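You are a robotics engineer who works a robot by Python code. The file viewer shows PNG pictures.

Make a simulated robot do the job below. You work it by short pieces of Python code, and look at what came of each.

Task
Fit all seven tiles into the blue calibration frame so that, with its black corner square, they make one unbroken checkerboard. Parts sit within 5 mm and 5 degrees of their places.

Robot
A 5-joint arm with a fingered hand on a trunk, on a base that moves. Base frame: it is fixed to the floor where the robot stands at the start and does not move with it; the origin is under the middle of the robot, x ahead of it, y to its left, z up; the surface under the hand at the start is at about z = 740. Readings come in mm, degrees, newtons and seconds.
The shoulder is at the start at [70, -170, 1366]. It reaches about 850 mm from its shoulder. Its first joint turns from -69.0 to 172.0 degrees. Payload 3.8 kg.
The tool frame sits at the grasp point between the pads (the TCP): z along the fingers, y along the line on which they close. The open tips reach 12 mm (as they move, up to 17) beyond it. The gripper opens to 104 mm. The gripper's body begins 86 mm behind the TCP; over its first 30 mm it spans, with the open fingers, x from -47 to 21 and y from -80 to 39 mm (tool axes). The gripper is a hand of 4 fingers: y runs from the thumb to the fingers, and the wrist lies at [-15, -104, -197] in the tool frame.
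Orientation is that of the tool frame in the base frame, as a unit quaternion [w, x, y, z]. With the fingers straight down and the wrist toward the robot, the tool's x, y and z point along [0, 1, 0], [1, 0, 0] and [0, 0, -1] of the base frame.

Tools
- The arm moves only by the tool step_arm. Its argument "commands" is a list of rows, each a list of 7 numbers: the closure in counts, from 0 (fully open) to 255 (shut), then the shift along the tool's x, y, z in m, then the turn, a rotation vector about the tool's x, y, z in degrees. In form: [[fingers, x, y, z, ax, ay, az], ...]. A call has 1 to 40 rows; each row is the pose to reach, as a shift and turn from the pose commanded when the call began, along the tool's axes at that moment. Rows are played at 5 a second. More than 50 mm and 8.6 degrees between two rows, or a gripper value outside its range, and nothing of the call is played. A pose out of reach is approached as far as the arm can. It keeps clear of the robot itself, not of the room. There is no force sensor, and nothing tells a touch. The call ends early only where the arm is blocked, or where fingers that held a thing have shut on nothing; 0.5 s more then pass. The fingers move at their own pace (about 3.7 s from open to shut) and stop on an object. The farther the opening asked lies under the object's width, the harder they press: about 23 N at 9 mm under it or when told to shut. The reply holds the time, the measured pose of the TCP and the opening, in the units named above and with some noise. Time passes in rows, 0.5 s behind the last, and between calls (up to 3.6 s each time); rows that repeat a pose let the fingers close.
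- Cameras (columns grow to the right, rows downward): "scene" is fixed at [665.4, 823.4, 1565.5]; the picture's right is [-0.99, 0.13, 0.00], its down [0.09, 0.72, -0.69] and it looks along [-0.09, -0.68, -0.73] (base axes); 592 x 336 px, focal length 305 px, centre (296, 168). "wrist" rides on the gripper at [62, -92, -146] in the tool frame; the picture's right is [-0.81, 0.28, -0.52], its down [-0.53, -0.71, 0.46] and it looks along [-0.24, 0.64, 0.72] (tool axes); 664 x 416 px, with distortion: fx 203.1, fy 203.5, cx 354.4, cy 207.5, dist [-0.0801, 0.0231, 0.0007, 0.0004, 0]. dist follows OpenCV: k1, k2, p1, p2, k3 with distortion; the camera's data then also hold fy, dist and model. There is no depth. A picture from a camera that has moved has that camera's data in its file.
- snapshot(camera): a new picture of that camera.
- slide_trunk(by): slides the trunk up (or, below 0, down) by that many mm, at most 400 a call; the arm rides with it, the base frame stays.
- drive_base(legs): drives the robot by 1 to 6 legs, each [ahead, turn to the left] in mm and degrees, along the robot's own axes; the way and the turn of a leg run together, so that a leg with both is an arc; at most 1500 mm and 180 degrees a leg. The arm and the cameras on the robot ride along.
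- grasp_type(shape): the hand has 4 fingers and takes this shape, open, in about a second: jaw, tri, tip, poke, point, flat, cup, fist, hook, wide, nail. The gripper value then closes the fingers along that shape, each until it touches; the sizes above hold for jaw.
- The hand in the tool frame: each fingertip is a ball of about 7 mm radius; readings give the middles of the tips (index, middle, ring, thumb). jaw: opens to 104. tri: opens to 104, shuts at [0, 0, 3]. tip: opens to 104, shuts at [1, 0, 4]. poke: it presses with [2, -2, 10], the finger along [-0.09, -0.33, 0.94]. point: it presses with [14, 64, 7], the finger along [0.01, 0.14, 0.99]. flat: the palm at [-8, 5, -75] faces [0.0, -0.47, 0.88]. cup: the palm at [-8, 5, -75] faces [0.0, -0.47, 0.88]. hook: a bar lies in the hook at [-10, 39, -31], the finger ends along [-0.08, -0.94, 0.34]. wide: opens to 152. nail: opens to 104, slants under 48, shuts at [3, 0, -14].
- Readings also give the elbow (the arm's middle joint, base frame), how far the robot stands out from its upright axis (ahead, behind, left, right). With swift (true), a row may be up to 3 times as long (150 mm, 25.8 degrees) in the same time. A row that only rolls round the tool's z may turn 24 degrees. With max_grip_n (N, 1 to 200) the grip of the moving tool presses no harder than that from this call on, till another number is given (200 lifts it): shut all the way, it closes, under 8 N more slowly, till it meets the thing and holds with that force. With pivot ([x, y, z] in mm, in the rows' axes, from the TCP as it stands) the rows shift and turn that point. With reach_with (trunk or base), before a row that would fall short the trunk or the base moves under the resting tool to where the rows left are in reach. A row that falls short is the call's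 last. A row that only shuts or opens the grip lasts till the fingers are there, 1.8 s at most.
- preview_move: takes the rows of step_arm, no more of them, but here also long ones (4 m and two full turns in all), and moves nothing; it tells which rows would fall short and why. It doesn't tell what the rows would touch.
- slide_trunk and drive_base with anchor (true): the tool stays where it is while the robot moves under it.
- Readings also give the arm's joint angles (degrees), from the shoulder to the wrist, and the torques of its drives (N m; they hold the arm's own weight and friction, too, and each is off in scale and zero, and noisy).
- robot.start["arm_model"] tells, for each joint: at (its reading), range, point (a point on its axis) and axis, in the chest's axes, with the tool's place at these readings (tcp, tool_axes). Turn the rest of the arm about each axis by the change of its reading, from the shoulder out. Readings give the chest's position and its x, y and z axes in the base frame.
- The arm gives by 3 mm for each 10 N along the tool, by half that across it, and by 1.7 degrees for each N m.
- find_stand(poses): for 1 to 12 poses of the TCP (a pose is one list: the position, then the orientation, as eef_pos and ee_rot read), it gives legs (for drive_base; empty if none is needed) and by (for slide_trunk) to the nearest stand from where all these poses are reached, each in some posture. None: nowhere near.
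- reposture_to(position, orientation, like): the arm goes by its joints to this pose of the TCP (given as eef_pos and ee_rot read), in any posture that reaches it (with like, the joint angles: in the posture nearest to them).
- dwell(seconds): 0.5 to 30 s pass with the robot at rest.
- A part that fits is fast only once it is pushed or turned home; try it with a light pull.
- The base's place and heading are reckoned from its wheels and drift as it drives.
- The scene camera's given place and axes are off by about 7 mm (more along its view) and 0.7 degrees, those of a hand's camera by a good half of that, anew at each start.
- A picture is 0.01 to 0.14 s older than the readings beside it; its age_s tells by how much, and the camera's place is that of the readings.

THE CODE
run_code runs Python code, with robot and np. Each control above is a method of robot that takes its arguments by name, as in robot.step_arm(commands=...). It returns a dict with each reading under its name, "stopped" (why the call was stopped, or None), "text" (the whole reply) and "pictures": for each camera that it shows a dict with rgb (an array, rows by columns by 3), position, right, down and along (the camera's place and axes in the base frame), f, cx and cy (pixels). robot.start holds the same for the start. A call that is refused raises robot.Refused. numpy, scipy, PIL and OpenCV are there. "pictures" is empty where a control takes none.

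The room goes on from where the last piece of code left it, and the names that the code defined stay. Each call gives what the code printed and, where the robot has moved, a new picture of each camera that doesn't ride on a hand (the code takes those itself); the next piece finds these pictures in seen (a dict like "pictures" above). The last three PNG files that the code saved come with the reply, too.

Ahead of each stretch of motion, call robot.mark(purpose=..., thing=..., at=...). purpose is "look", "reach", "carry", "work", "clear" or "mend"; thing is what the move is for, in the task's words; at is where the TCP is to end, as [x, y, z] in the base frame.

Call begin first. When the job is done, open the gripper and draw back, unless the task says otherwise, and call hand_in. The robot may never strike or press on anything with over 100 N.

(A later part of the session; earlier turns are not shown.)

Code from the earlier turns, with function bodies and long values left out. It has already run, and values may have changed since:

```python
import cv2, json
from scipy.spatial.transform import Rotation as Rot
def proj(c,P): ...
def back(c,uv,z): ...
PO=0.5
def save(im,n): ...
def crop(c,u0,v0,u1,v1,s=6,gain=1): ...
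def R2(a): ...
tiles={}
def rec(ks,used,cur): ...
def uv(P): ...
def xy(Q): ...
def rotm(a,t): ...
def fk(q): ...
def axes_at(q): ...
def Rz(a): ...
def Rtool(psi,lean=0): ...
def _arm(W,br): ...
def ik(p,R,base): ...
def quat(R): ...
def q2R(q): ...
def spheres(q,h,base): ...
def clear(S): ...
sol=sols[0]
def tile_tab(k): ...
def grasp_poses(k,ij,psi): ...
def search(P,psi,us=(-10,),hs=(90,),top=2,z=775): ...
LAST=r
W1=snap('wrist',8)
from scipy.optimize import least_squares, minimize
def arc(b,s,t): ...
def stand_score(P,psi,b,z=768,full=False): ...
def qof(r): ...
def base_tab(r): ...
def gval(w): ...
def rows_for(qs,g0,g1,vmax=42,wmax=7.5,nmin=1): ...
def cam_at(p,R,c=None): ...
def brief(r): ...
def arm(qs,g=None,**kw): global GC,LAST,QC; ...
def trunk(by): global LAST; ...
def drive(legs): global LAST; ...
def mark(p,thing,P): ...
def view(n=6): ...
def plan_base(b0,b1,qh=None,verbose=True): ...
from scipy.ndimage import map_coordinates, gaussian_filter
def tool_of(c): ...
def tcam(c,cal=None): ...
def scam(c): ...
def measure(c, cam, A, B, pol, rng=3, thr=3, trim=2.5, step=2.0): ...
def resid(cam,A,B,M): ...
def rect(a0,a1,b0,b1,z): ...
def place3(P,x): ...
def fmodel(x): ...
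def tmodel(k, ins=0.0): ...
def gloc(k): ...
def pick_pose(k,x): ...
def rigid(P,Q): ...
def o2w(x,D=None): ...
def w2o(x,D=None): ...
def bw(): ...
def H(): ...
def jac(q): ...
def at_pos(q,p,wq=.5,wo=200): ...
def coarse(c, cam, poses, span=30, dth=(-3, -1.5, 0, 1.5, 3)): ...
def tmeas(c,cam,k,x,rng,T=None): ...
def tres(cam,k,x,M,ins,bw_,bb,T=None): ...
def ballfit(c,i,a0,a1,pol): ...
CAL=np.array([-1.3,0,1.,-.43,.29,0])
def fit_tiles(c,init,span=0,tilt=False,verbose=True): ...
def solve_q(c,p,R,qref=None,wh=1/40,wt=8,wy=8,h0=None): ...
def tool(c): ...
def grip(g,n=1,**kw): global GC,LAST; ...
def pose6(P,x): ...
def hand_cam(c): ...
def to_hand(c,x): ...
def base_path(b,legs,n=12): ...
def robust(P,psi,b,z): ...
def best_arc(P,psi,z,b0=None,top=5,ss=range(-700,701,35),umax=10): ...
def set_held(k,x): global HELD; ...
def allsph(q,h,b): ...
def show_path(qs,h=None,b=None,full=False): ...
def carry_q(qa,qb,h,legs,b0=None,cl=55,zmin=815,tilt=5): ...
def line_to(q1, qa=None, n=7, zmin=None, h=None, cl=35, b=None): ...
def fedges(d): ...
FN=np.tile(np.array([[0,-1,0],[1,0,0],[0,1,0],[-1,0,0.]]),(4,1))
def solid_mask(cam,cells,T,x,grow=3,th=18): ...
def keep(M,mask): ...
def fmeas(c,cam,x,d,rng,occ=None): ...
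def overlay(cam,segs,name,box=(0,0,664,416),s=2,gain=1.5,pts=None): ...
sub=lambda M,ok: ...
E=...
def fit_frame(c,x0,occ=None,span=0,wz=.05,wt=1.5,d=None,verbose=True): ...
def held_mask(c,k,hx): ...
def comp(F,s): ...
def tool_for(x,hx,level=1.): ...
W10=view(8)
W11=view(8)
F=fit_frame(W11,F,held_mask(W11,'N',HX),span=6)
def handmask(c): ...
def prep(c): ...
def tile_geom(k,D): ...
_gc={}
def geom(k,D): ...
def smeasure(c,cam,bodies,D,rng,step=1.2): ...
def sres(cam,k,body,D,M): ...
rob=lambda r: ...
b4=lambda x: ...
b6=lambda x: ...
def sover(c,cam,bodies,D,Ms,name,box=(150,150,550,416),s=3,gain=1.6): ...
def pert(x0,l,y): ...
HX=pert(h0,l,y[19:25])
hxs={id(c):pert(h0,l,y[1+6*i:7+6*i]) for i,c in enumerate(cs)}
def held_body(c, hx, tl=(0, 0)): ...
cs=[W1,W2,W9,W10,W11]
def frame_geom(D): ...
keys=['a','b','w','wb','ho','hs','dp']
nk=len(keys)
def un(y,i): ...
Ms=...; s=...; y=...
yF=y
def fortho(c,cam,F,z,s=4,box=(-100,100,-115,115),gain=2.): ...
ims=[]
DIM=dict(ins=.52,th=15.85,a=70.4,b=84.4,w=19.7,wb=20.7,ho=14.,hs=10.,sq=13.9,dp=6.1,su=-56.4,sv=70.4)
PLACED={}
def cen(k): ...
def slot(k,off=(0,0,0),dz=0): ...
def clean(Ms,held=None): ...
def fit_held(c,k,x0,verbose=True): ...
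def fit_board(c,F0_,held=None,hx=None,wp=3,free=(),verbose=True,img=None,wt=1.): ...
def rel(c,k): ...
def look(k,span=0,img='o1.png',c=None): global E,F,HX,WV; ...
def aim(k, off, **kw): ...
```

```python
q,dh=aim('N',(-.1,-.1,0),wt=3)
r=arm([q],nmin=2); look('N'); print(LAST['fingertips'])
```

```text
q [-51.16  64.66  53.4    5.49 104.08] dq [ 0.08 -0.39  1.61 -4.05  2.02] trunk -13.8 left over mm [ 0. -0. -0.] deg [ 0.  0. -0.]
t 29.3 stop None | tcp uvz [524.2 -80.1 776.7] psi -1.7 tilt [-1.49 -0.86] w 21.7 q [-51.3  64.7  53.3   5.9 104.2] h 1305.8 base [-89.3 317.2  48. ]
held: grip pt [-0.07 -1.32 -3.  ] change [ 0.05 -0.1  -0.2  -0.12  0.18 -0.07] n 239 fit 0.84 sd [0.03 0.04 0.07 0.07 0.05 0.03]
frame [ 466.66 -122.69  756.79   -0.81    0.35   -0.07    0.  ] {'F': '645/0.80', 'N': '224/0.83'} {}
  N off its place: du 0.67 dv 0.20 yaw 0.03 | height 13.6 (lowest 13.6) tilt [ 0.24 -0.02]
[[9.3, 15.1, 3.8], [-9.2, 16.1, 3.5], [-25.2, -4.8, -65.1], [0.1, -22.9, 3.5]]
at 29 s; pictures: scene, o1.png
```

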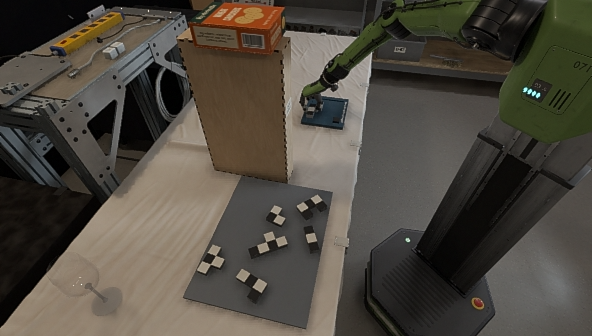

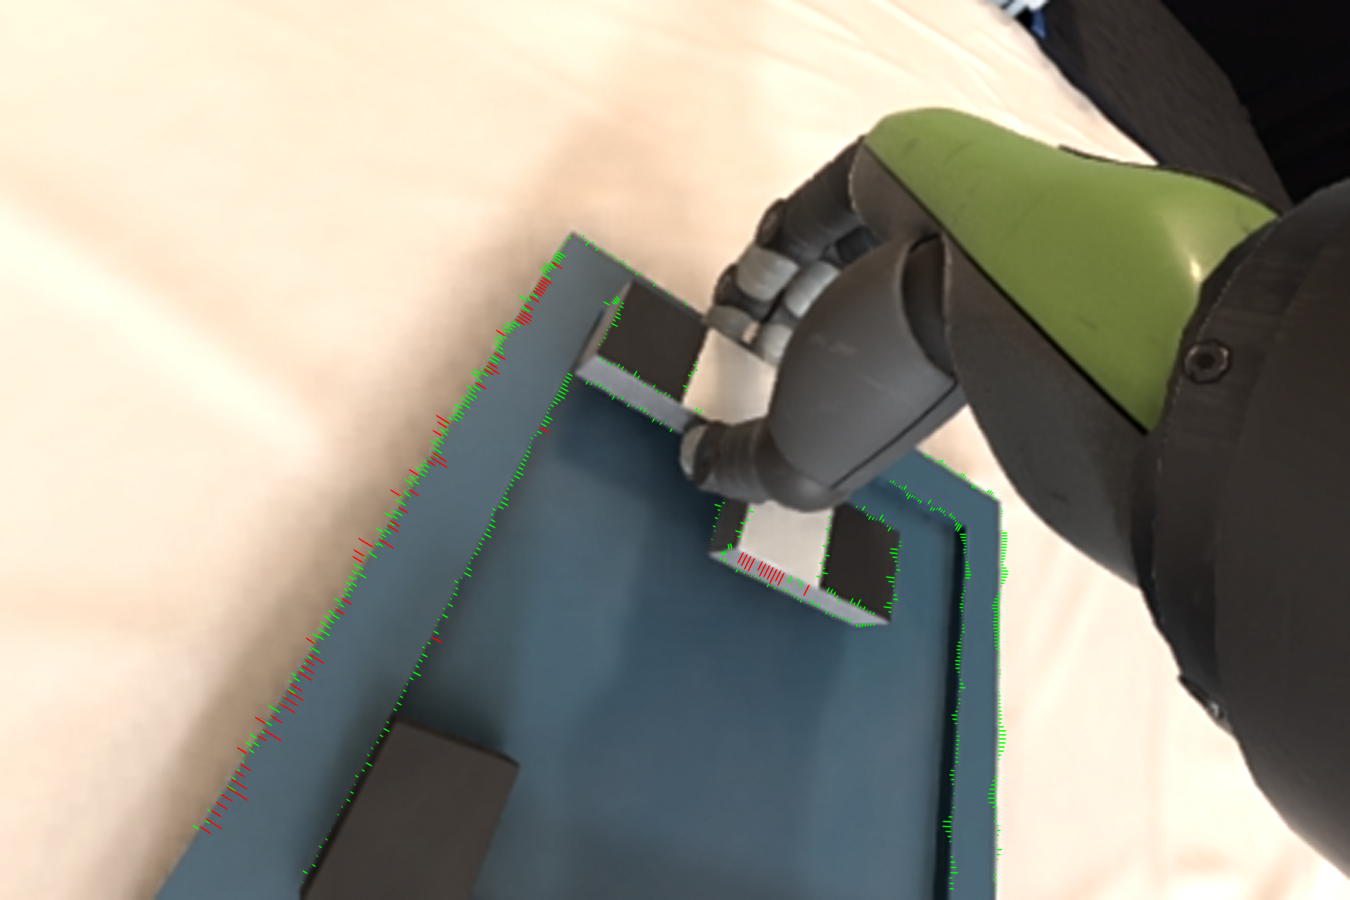

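```python
_sm=smeasure
def smeasure(c,cam,bodies,D,rng,step=1.2):
    out=_sm(c,cam,bodies,D,rng,step)
    if 'F' in out:
        R,t=bodies['F']; o=(cam['position']-t)@R; A=geom('F',D)[0]; facing=((o-A[4:8])*FN[:4]).sum(1)>0
        M=out['F']; out['F']=sub(M,~np.isin(M[0],np.r_[4+np.where(facing)[0],8+np.where(~facing)[0]]))
    return out
look('N',c=WV)
M=WV['Ms']['F']; rr=sres(WV['Fcam'],'F',WV['bs']['F'],DIM,M); print({int(e):(int((M[0]==e).sum()),round(float(np.median(rr[M[0]==e])),2)) for e in np.unique(M[0])})
```

```text
held: grip pt [-0.07 -1.32 -3.  ] change [ 0. -0. -0.  0.  0. -0.] n 239 fit 0.84 sd [0.03 0.04 0.07 0.07 0.05 0.03]
frame [ 467.13 -122.55  756.3    -0.89    0.29    0.04    0.  ] {'F': '525/0.85', 'N': '224/0.83'} {}
  N off its place: du 0.33 dv 0.41 yaw 0.10 | height 14.0 (lowest 13.8) tilt [ 0.34 -0.07]
{0: (90, 0.0), 1: (31, 0.04), 2: (96, 0.0), 4: (104, -0.0), 5: (65, 0.0), 10: (139, 0.01)}
at 29 s; pictures: o1.png
```

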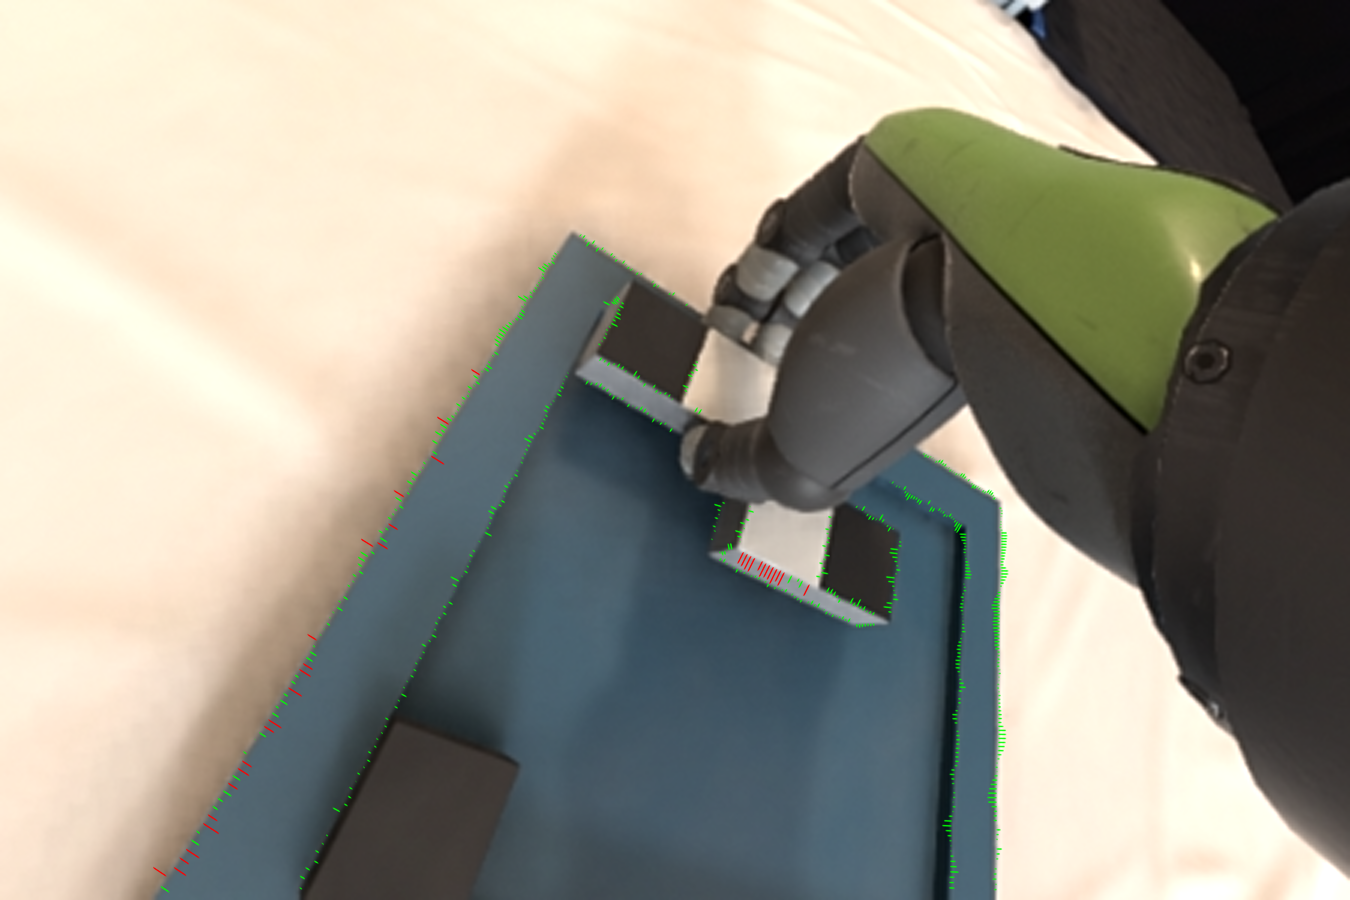

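```python
print(LAST['joint torques'])
r=trunk(-12); look('N'); print(LAST['fingertips'],LAST['joint torques'])
```

```text
[-3.59, 10.47, -0.02, -3.82, -0.07, -0.08, 0.24]
t 30.0 stop None | tcp uvz [525.8 -80.  768.5] psi -1.7 tilt [-1.49 -0.86] w 22.6 q [-51.8  65.3  53.2   6.2 105. ] h 1291.6 base [-91.6 318.7  48. ]
held: grip pt [-0.34 -2.47 -3.21] change [-0.27 -1.15 -0.21 -1.2   0.83  0.03] n 242 fit 0.79 sd [0.05 0.05 0.1  0.06 0.06 0.04]
frame [ 468.13 -122.86  757.09   -0.78    0.05   -0.09    0.  ] {'F': '494/0.88', 'N': '230/0.80'} {}
  N off its place: du 0.94 dv 0.60 yaw 0.04 | height 5.5 (lowest 3.8) tilt [ 1.12 -1.42]
[[9.5, 14.1, 2.9], [-9.4, 15.2, 2.4], [-25.2, -4.8, -65.1], [0.4, -23.1, 3.1]] [-3.66, 7.54, 0.03, -2.96, -0.06, 0.23, 0.0]
at 30 s; pictures: scene, o1.png
```

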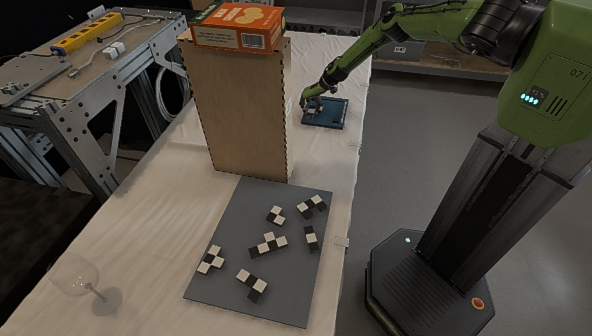

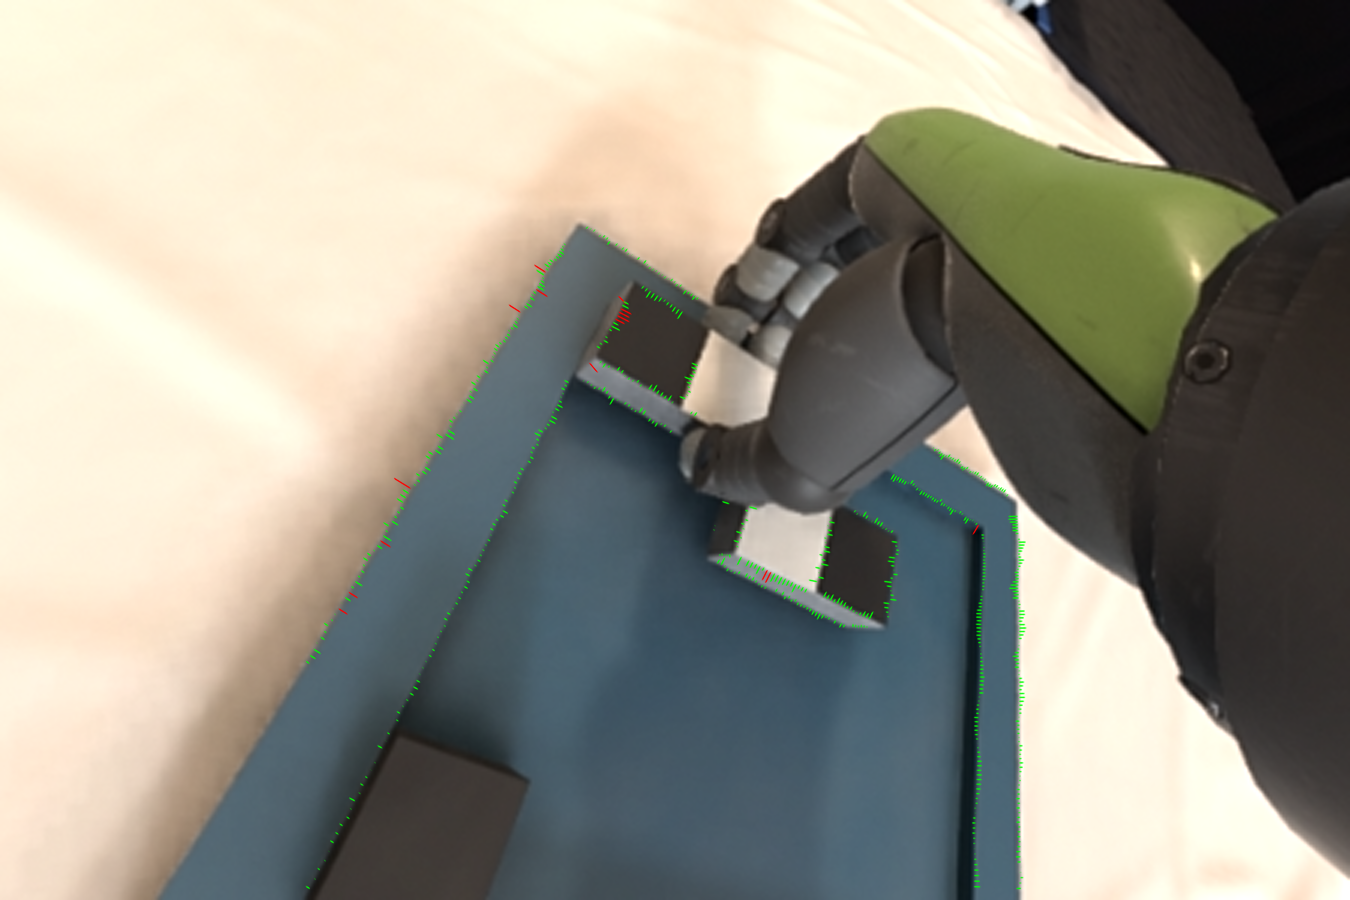

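```python
def nudge(d,yaw=0,wt=2,**kw):
    c=WV; p0,R0=c['tool']; q,dh=solve_q(c,p0+Rz(F[3])@np.array(d,float),Rz(yaw)@R0,h0=0,wh=5,wt=wt,wy=20); return arm([q],**kw)
nudge([-.5,-.5,3]); look('N'); print(LAST['fingertips'],LAST['joint torques'])
```

```text
q [-52.35  65.48  53.96   5.58 105.33] dq [-1.19  0.82  0.55  0.1   1.25] trunk 0.0 left over mm [ 0. -0. -0.] deg [ 0.41  0.33 -0.  ]
t 30.5 stop None | tcp uvz [525.7 -80.8 769.3] psi -1.6 tilt [-1.46 -1.53] w 21.7 q [-52.9  66.   53.9   6.1 106.1] h 1292.5 base [-89.8 317.5  48.1]
held: grip pt [-0.2  -2.26 -2.95] change [ 0.14  0.21  0.26  0.3  -0.72  0.07] n 246 fit 0.81 sd [0.04 0.04 0.09 0.06 0.06 0.03]
frame [ 467.91 -122.76  755.91   -0.89   -0.03    0.09    0.  ] {'F': '527/0.87', 'N': '230/0.82'} {}
  N off its place: du 0.27 dv 0.38 yaw 0.03 | height 6.4 (lowest 5.7) tilt [ 0.51 -0.64]
[[8.7, 15.0, 2.7], [-9.1, 14.8, 3.5], [-25.2, -4.8, -65.1], [0.0, -21.8, 3.1]] [-5.04, 7.57, -0.25, -3.58, -0.01, -0.32, 0.07]
at 30 s; pictures: scene, o1.png
```

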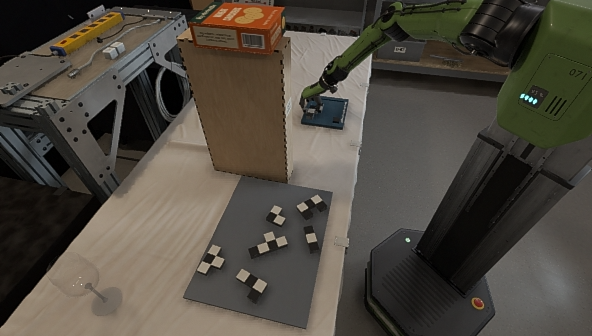

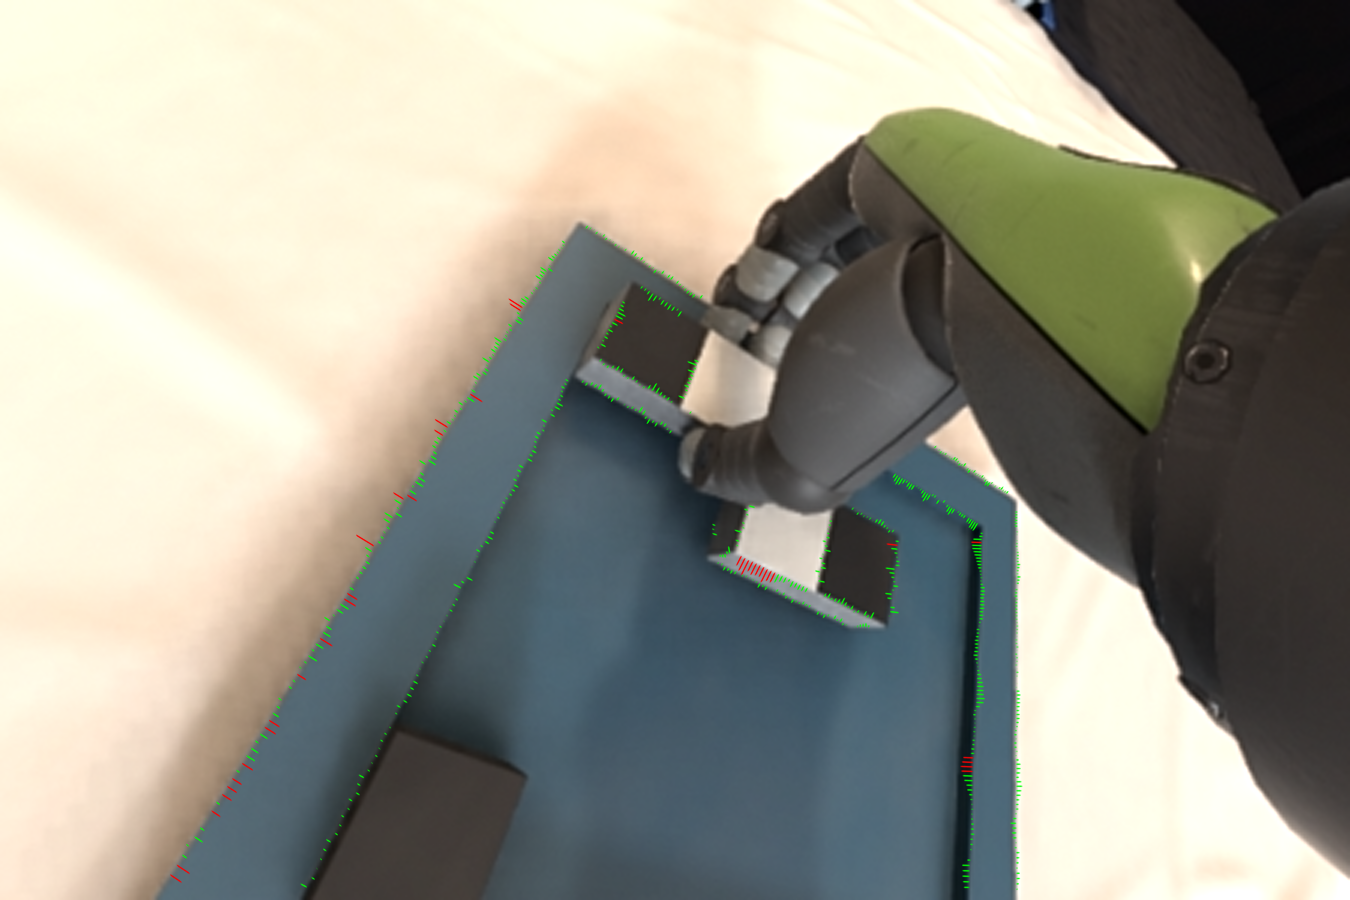

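```python
DIM.update(a=70.,b=84.,w=19.6,wb=20.55,su=-56.1,sv=70.1); _gc.clear()
look('N',c=WV)
nudge([-1.2,-.5,0]); look('N'); print(LAST['fingertips'],LAST['joint torques'])
```

```text
held: grip pt [-0.2  -2.26 -2.95] change [-0.  0.  0.  0. -0.  0.] n 246 fit 0.81 sd [0.04 0.04 0.09 0.06 0.06 0.03]
frame [ 467.84 -122.21  756.66   -0.9    -0.04    0.1     0.  ] {'F': '522/0.87', 'N': '230/0.82'} {}
  N off its place: du 0.35 dv -0.13 yaw 0.04 | height 5.6 (lowest 4.9) tilt [ 0.52 -0.64]
q [-52.62  65.55  54.06   5.65 105.51] dq [-0.27  0.07  0.1   0.07  0.18] trunk 0.0 left over mm [ 0. -0. -0.] deg [ 0.14  0.12 -0.  ]
t 31.0 stop None | tcp uvz [525.1 -81.  769.9] psi -1.7 tilt [-1.49 -1.69] w 21.3 q [-53.2  66.1  54.1   6.1 106.3] h 1292.6 base [-89.8 317.8  48.1]
held: grip pt [-0.12 -1.71 -2.59] change [ 0.08  0.55  0.35  0.58 -0.6   0.41] n 239 fit 0.81 sd [0.05 0.05 0.1  0.07 0.06 0.03]
frame [ 467.76 -121.93  756.56   -0.79    0.1     0.02    0.  ] {'F': '518/0.85', 'N': '224/0.82'} {}
  N off its place: du 0.07 dv -0.24 yaw -0.38 | height 5.9 (lowest 5.8) tilt [-0.14  0.3 ]
[[9.4, 14.9, 4.2], [-9.1, 14.8, 3.5], [-25.2, -4.8, -65.1], [0.0, -21.8, 3.1]] [-5.71, 7.35, -0.1, -3.33, -0.02, -0.05, 0.08]
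at 31 s; pictures: scene, o1.png
```

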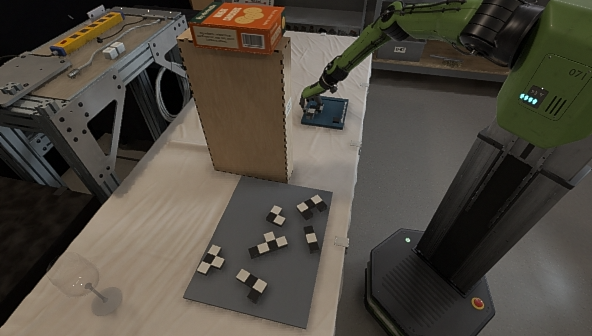

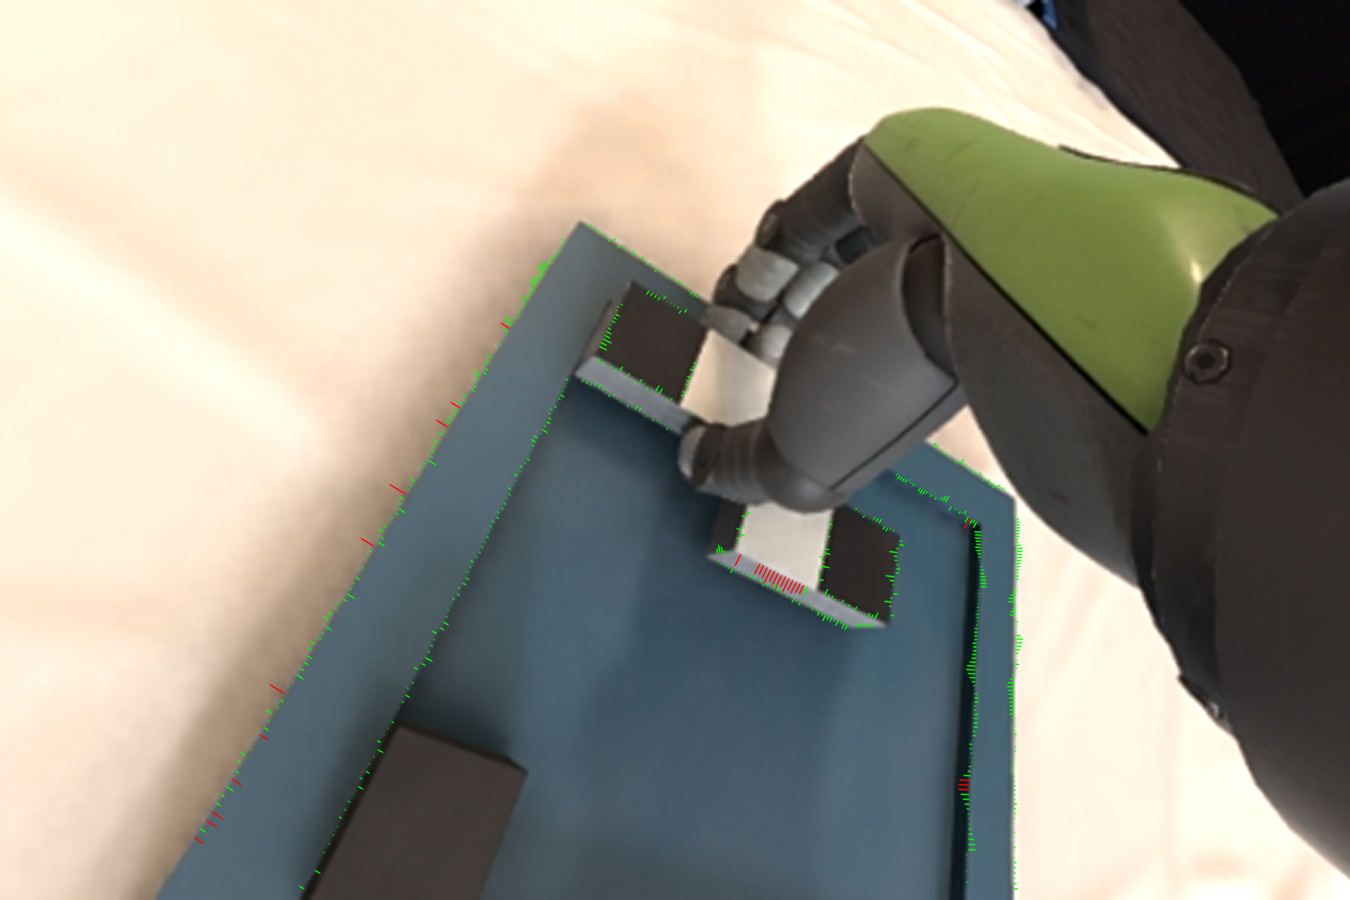

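```python
nudge([-1.1,0,-.3],yaw=.2); look('N'); print(LAST['fingertips'],LAST['joint torques'],LAST['chest axes'])
save(crop(WV,290,195,380,290,10,1.8),'o2.png')
```

```text
q [-52.75  65.55  54.1    5.81 105.4 ] dq [-0.13 -0.01  0.04  0.16 -0.11] trunk 0.0 left over mm [ 0. -0. -0.] deg [ 0.11  0.09 -0.  ]
t 31.6 stop None | tcp uvz [522.9 -81.3 769.6] psi -1.5 tilt [-1.42 -1.78] w 21.4 q [-53.2  66.   53.9   6.4 106.2] h 1292.4 base [-90.3 317.9  48.1]
held: grip pt [-0.02 -1.38 -2.67] change [ 0.1   0.32 -0.08  0.22  0.3   0.37] n 237 fit 0.82 sd [0.03 0.04 0.08 0.07 0.05 0.03]
frame [ 468.14 -122.61  756.33   -0.85    0.2     0.01    0.  ] {'F': '526/0.83', 'N': '222/0.82'} {}
  N off its place: du -1.04 dv -0.61 yaw -0.67 | height 5.9 (lowest 5.8) tilt [0.19 0.54]
[[9.4, 14.9, 4.2], [-9.7, 15.8, 4.0], [-25.2, -4.8, -65.1], [0.0, -21.8, 3.1]] [-6.25, 6.39, -0.38, -3.35, -0.06, -0.03, 0.01] [[0.8881, 0.4596, 0.0001], [-0.4596, 0.8881, -0.0008], [-0.0005, 0.0007, 1.0]]
at 32 s; pictures: scene, o1.png, o2.png
```

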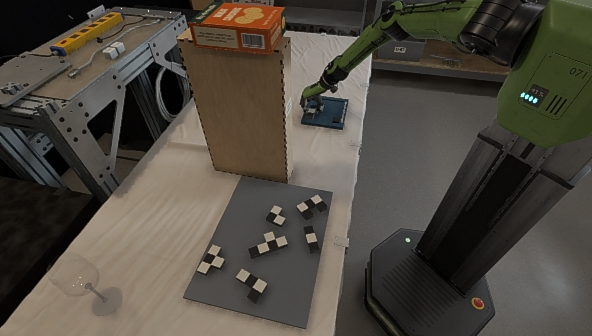

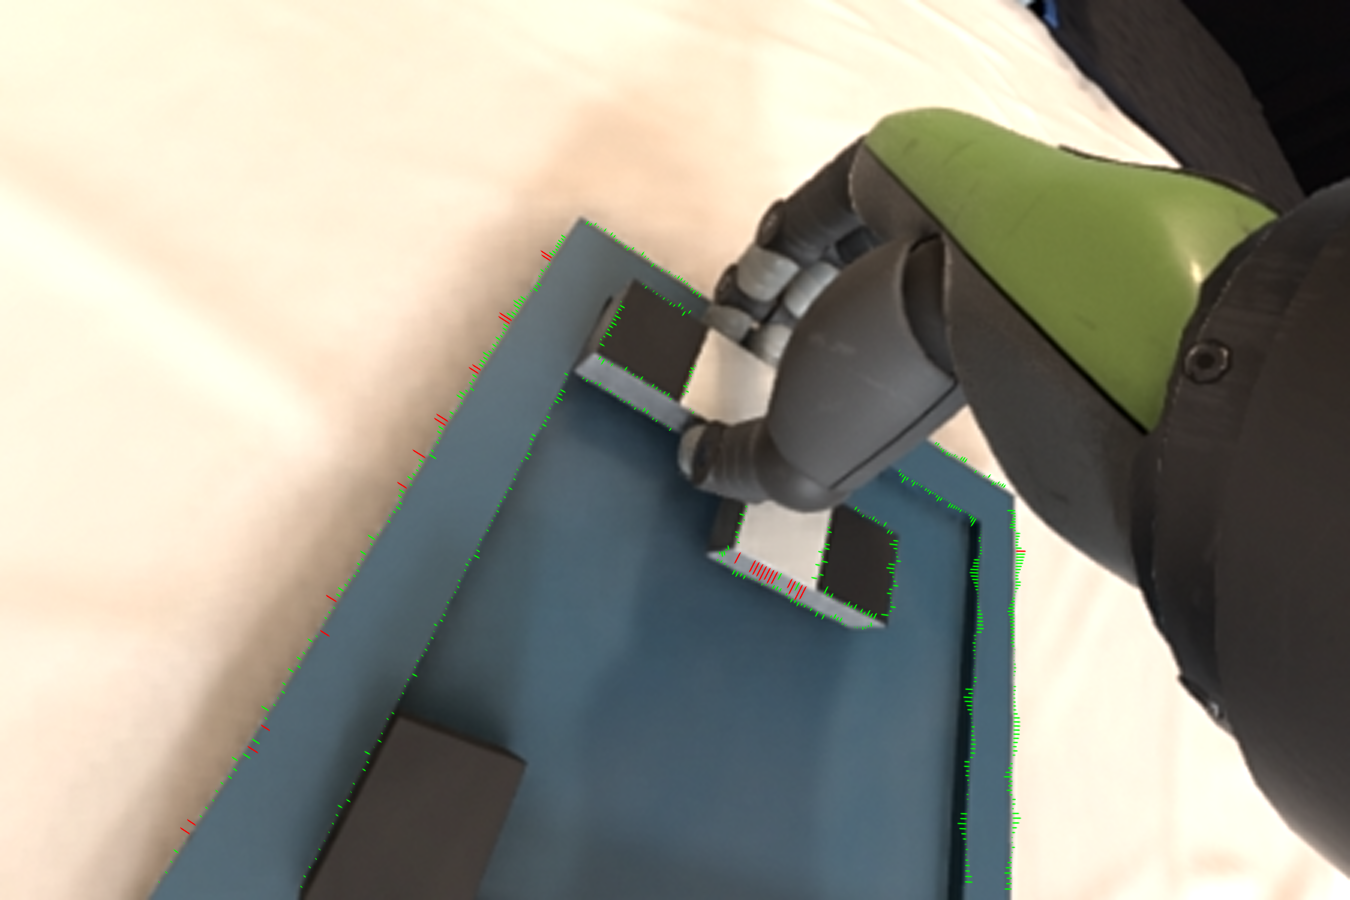

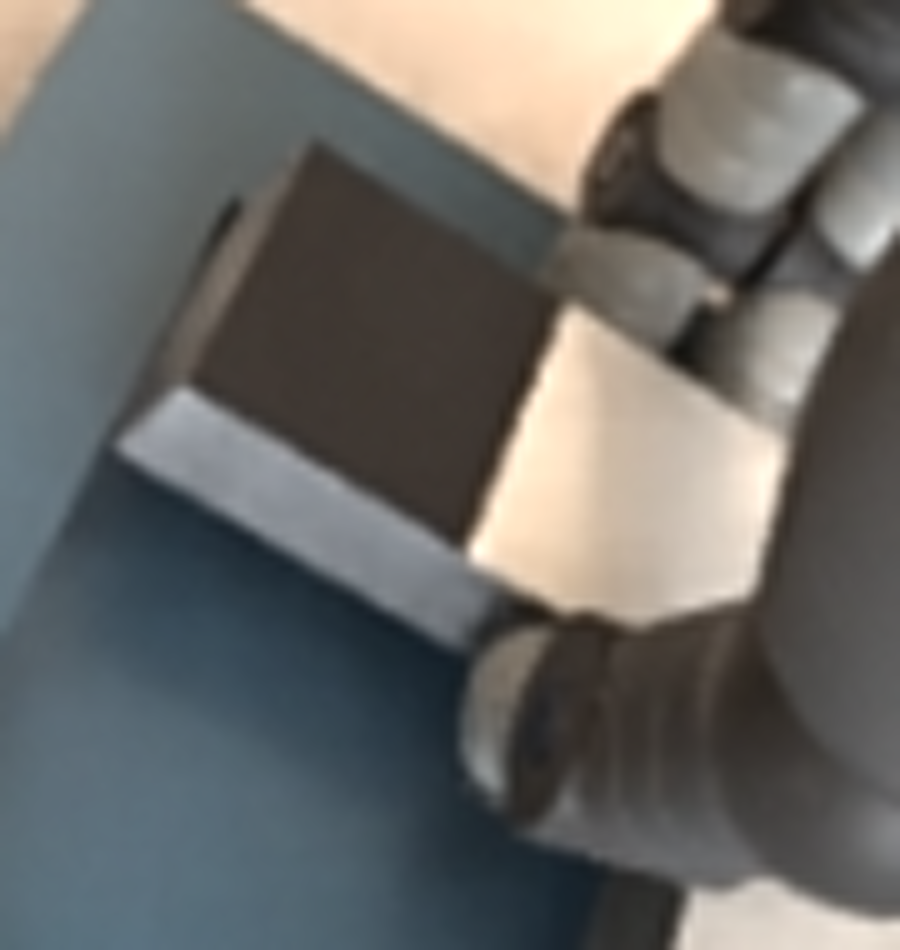

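```python
mark('clear','N-shaped tile',[523,-81,830])
r=grip(gval(40))
def check(k,span=0,img='o1.png',init=None,**kw):
    global F,WV
    WV=view(8)
    if k and k not in PLACED: PLACED[k]=np.array(E[:3] if init is None else init)*.5
    if span: F=fit_frame(WV,F,None,span=span,verbose=False,wz=.5)
    F=fit_board(WV,F,free=(k,),img=img,**kw)
    if k: PLACED[k]=WV['P'][k]
set_held(None,None); check('N'); print(LAST['joint torques'])
save(crop(WV,270,180,430,350,6,1.8),'o2.png')
```

```text
t 33.0 stop None | tcp uvz [522.  -82.7 769.4] psi -1.5 tilt [-1.49 -1.69] w 40.1 q [-53.4  66.   54.    6.4 106.2] h 1292.7 base [-91.2 318.1  48. ]
[[8.1, 28.4, 2.7], [-8.9, 27.2, 3.8], [-24.5, -7.2, -56.2], [0.4, -28.3, 2.6]]
frame [ 468.34 -122.58  755.72   -0.93    0.14    0.11   -0.05] {'F': '525/0.84', 'N': '158/0.74'} {'N': array([-2.61,  0.24,  0.42])}
[-2.49, 9.03, 0.05, -3.8, -0.03, -0.26, 0.1]
at 33 s; pictures: scene, o1.png, o2.png
```

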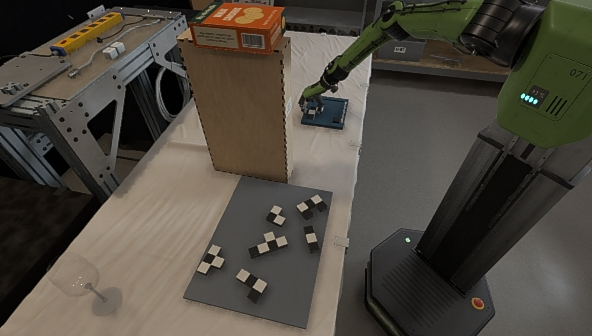

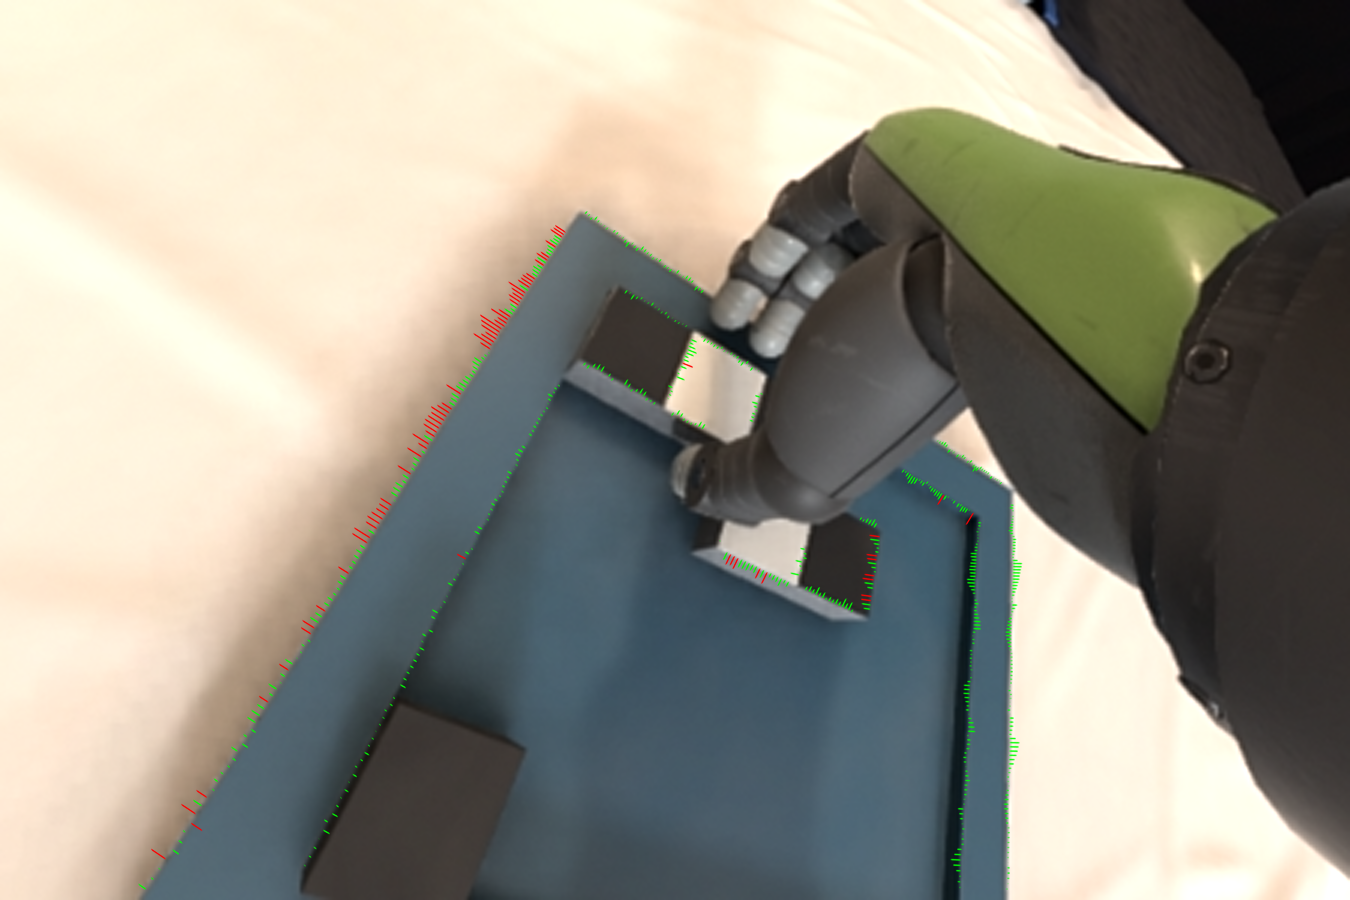

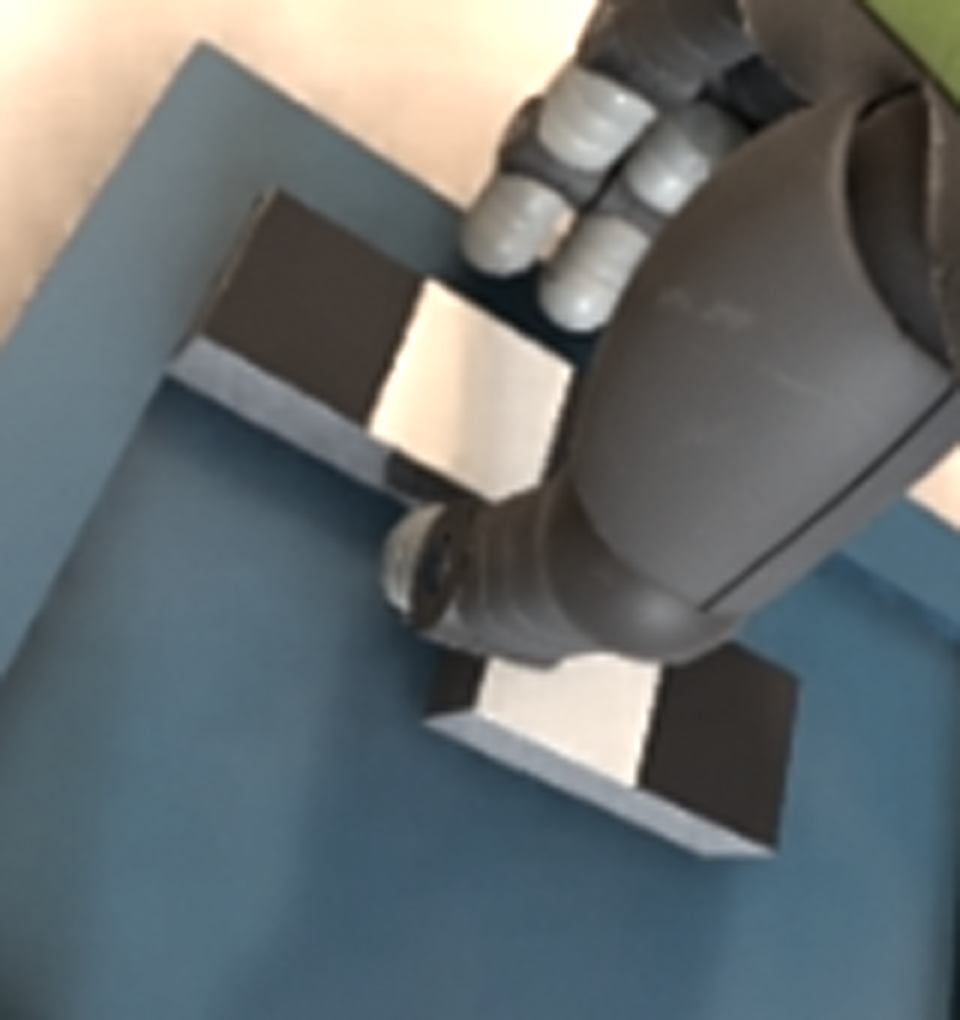

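```python
def fit_board(c,F0_,held=None,hx=None,wp=3,free=(),verbose=True,img=None,wt=1.,wdz=3):
    ks=list(PLACED); y=np.r_[F0_,.1,0,0,np.concatenate([PLACED[k] for k in ks]+[[]])]; y0=y.copy()
    def un(y):
        bs={'F':b4(y[:4])}
        for i,k in enumerate(ks): bs[k]=b4(comp(y[:4],slot(k,y[7+3*i:10+3*i],y[6])))
        if held: bs[held]=held_body(c,hx,y[4:6])
        return tcam(c,CAL+np.r_[0,0,0,y[4:6],0]),bs,DIM
    W=np.r_[.002,.002,.05,.002,wt,wt,wdz,np.concatenate([[.02 if k in free else wp]*3 for k in ks]+[[]])]
    for rng in(3,2,1.5,1.25):
        Ms=clean(smeasure(c,*un(y),rng),held)
        def f(y):
            cm,bs,D=un(y); return np.concatenate([rob(sres(cm,k,bs[k],D,M))*M[4] for k,M in Ms.items() if k!=held]+[(y-y0)*W*(3 if rng>2 else 1)])
        s=least_squares(f,y); y=s.x
    cm,bs,D=un(y); c['F']=y[:4]; c['Ft']=y[4:6]; c['Fcam']=cm; c['bs']=bs; c['P']={k:y[7+3*i:10+3*i] for i,k in enumerate(ks)}; c['Ms']=Ms
    if verbose:
        q_={k:'%d/%.2f'%(len(M[0]),(M[4]*np.exp(-(sres(cm,k,bs[k],D,M)/.25)**2)).sum()/(M[4].sum()+1e-9)) for k,M in Ms.items()}
        print('frame',y[:7],q_,c['P'])
    if img: sover(c,cm,bs,D,Ms,img,(110,116,560,416),3)
    return y[:4]
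F=fit_board(WV,F,free=('N',),wdz=.02,img='o1.png')
```

```text
frame [ 467.87 -122.77  756.13   -0.85    0.21    0.     -0.71] {'F': '526/0.86', 'N': '157/0.79'} {'N': array([-2.14, -0.04,  0.38])}
at 33 s; pictures: o1.png
```

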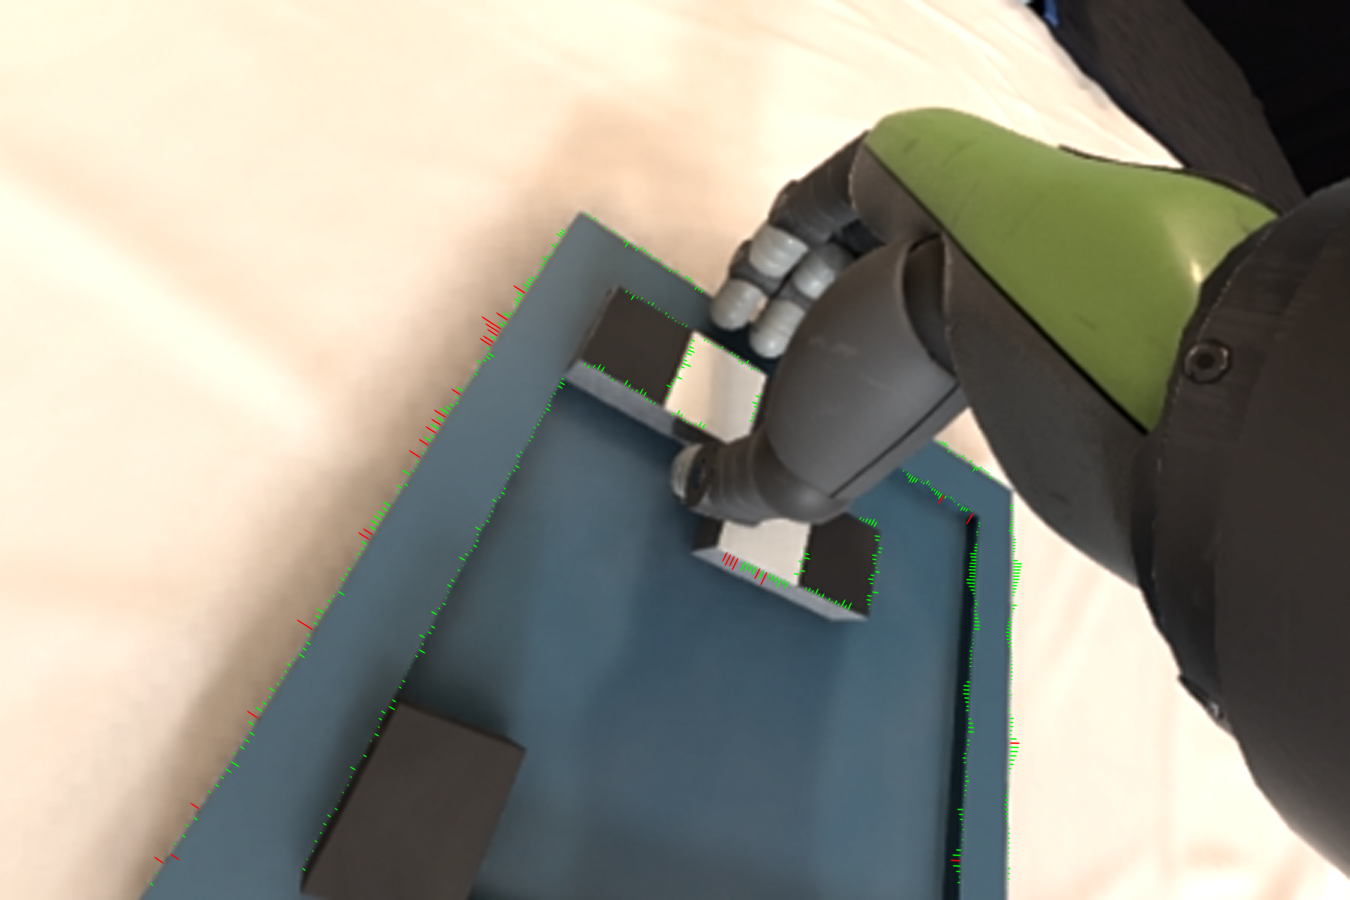

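```python
PLACED['N']=WV['P']['N']
def in_tool(c,k):
    cm=c['Fcam']; hc=hand_cam(c); M=np.stack([cm[k_] for k_ in('right','down','along')],1)@np.stack([hc[k_] for k_ in('right','down','along')]); R,t=c['bs'][k]
    return M.T@(R@np.r_[gloc(k)[0],0]+t-cm['position'])+hc['position']
g=in_tool(WV,'N'); print(g)
d=g[1]+6.5+3.0
mark('work','N-shaped tile',[522+d,-82,770])
nudge([d,0,3.5],nmin=3)
check('N',wdz=.02); print(in_tool(WV,'N'),LAST['fingertips'],LAST['joint torques'])
```

```text
[ 2.04 -0.86  4.11]
q [-51.66  65.67  53.08   6.1  105.  ] dq [ 1.08  0.12 -1.02  0.29 -0.39] trunk -0.0 left over mm [-0.    0.01  0.01] deg [-0.75 -0.6   0.  ]
t 34.7 stop None | tcp uvz [530.6 -82.1 772. ] psi -1.5 tilt [-1.46 -1.12] w 42.3 q [-52.6  66.2  53.2   6.7 106.1] h 1292.6 base [-89.5 316.1  48. ]
frame [ 467.56 -121.96  757.41   -0.87    0.23    0.06   -0.82] {'F': '522/0.87', 'N': '78/0.87'} {'N': array([-3.22, -0.03, -0.05])}
[  1.63 -10.07   5.74] [[9.8, 27.8, 3.9], [-8.9, 27.2, 3.8], [-24.5, -7.2, -56.2], [0.4, -28.3, 2.6]] [-3.7, 11.43, -0.17, -3.31, -0.03, -0.07, 0.27]
at 35 s; pictures: scene, o1.png
```

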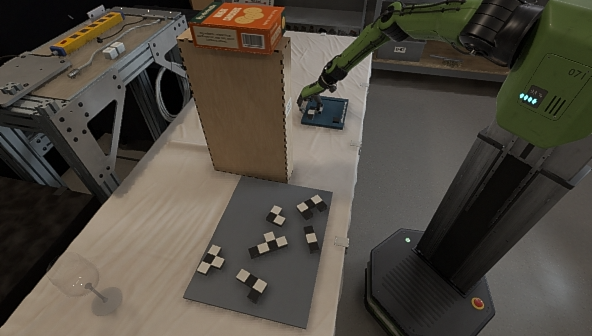

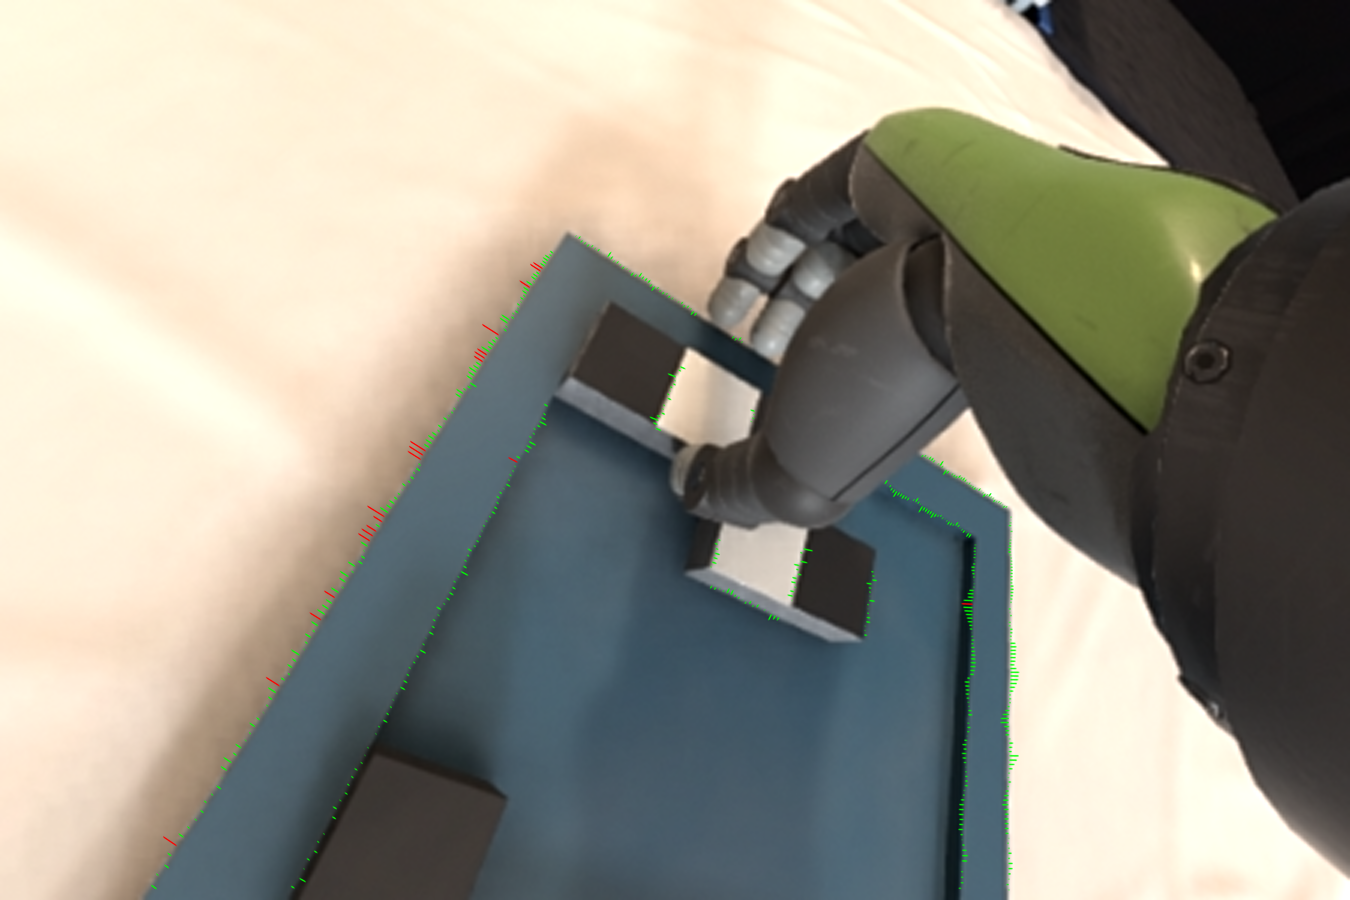

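```python
def refind(c,k,span=(-2.5,0,2.5),yaws=(0,),dzs=(0,)):
    cm=c['Fcam']; best=None
    for du in span:
      for dv in span:
        for a in yaws:
            y=np.r_[PLACED[k]*.5+[du,dv,a]]; mk=lambda y:b4(comp(c['F'],slot(k,y)))
            for rng in(2,1.25):
                M=clean({k:smeasure(c,cm,dict(c['bs'],**{k:mk(y)}),DIM,rng)[k]})[k]
                y0=y.copy(); y=least_squares(lambda y:np.r_[rob(sres(cm,k,mk(y),DIM,M))*M[4],(y-y0)*.02],y).x
            sc=(M[4]*np.exp(-(sres(cm,k,mk(y),DIM,M)/.3)**2)).sum()
            if best is None or sc>best[0]: best=(sc,y)
    PLACED[k]=best[1]
def check(k,span=0,img='o1.png',init=None,c=None,**kw):
    global F,WV
    WV=c or view(8)
    if k and k not in PLACED: PLACED[k]=np.array(E[:3] if init is None else init)
    if span: F=fit_frame(WV,F,None,span=span,verbose=False,wz=.5)
    if k: F=fit_board(WV,F,free=(k,),verbose=False); refind(WV,k)
    F=fit_board(WV,F,free=(k,),img=img,**kw)
    if k: PLACED[k]=WV['P'][k]
DIM['hs']=9.3; PLACED['N']=np.zeros(3)
check('N',c=WV,wdz=.02); print(in_tool(WV,'N'))
```

```text
frame [ 467.4  -122.04  757.54   -0.84    0.25    0.02   -0.21] {'F': '519/0.87', 'N': '164/0.78'} {'N': array([ 0.81, -0.06,  0.01])}
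[ 1.7  -6.17  5.61]
at 35 s; pictures: o1.png
```

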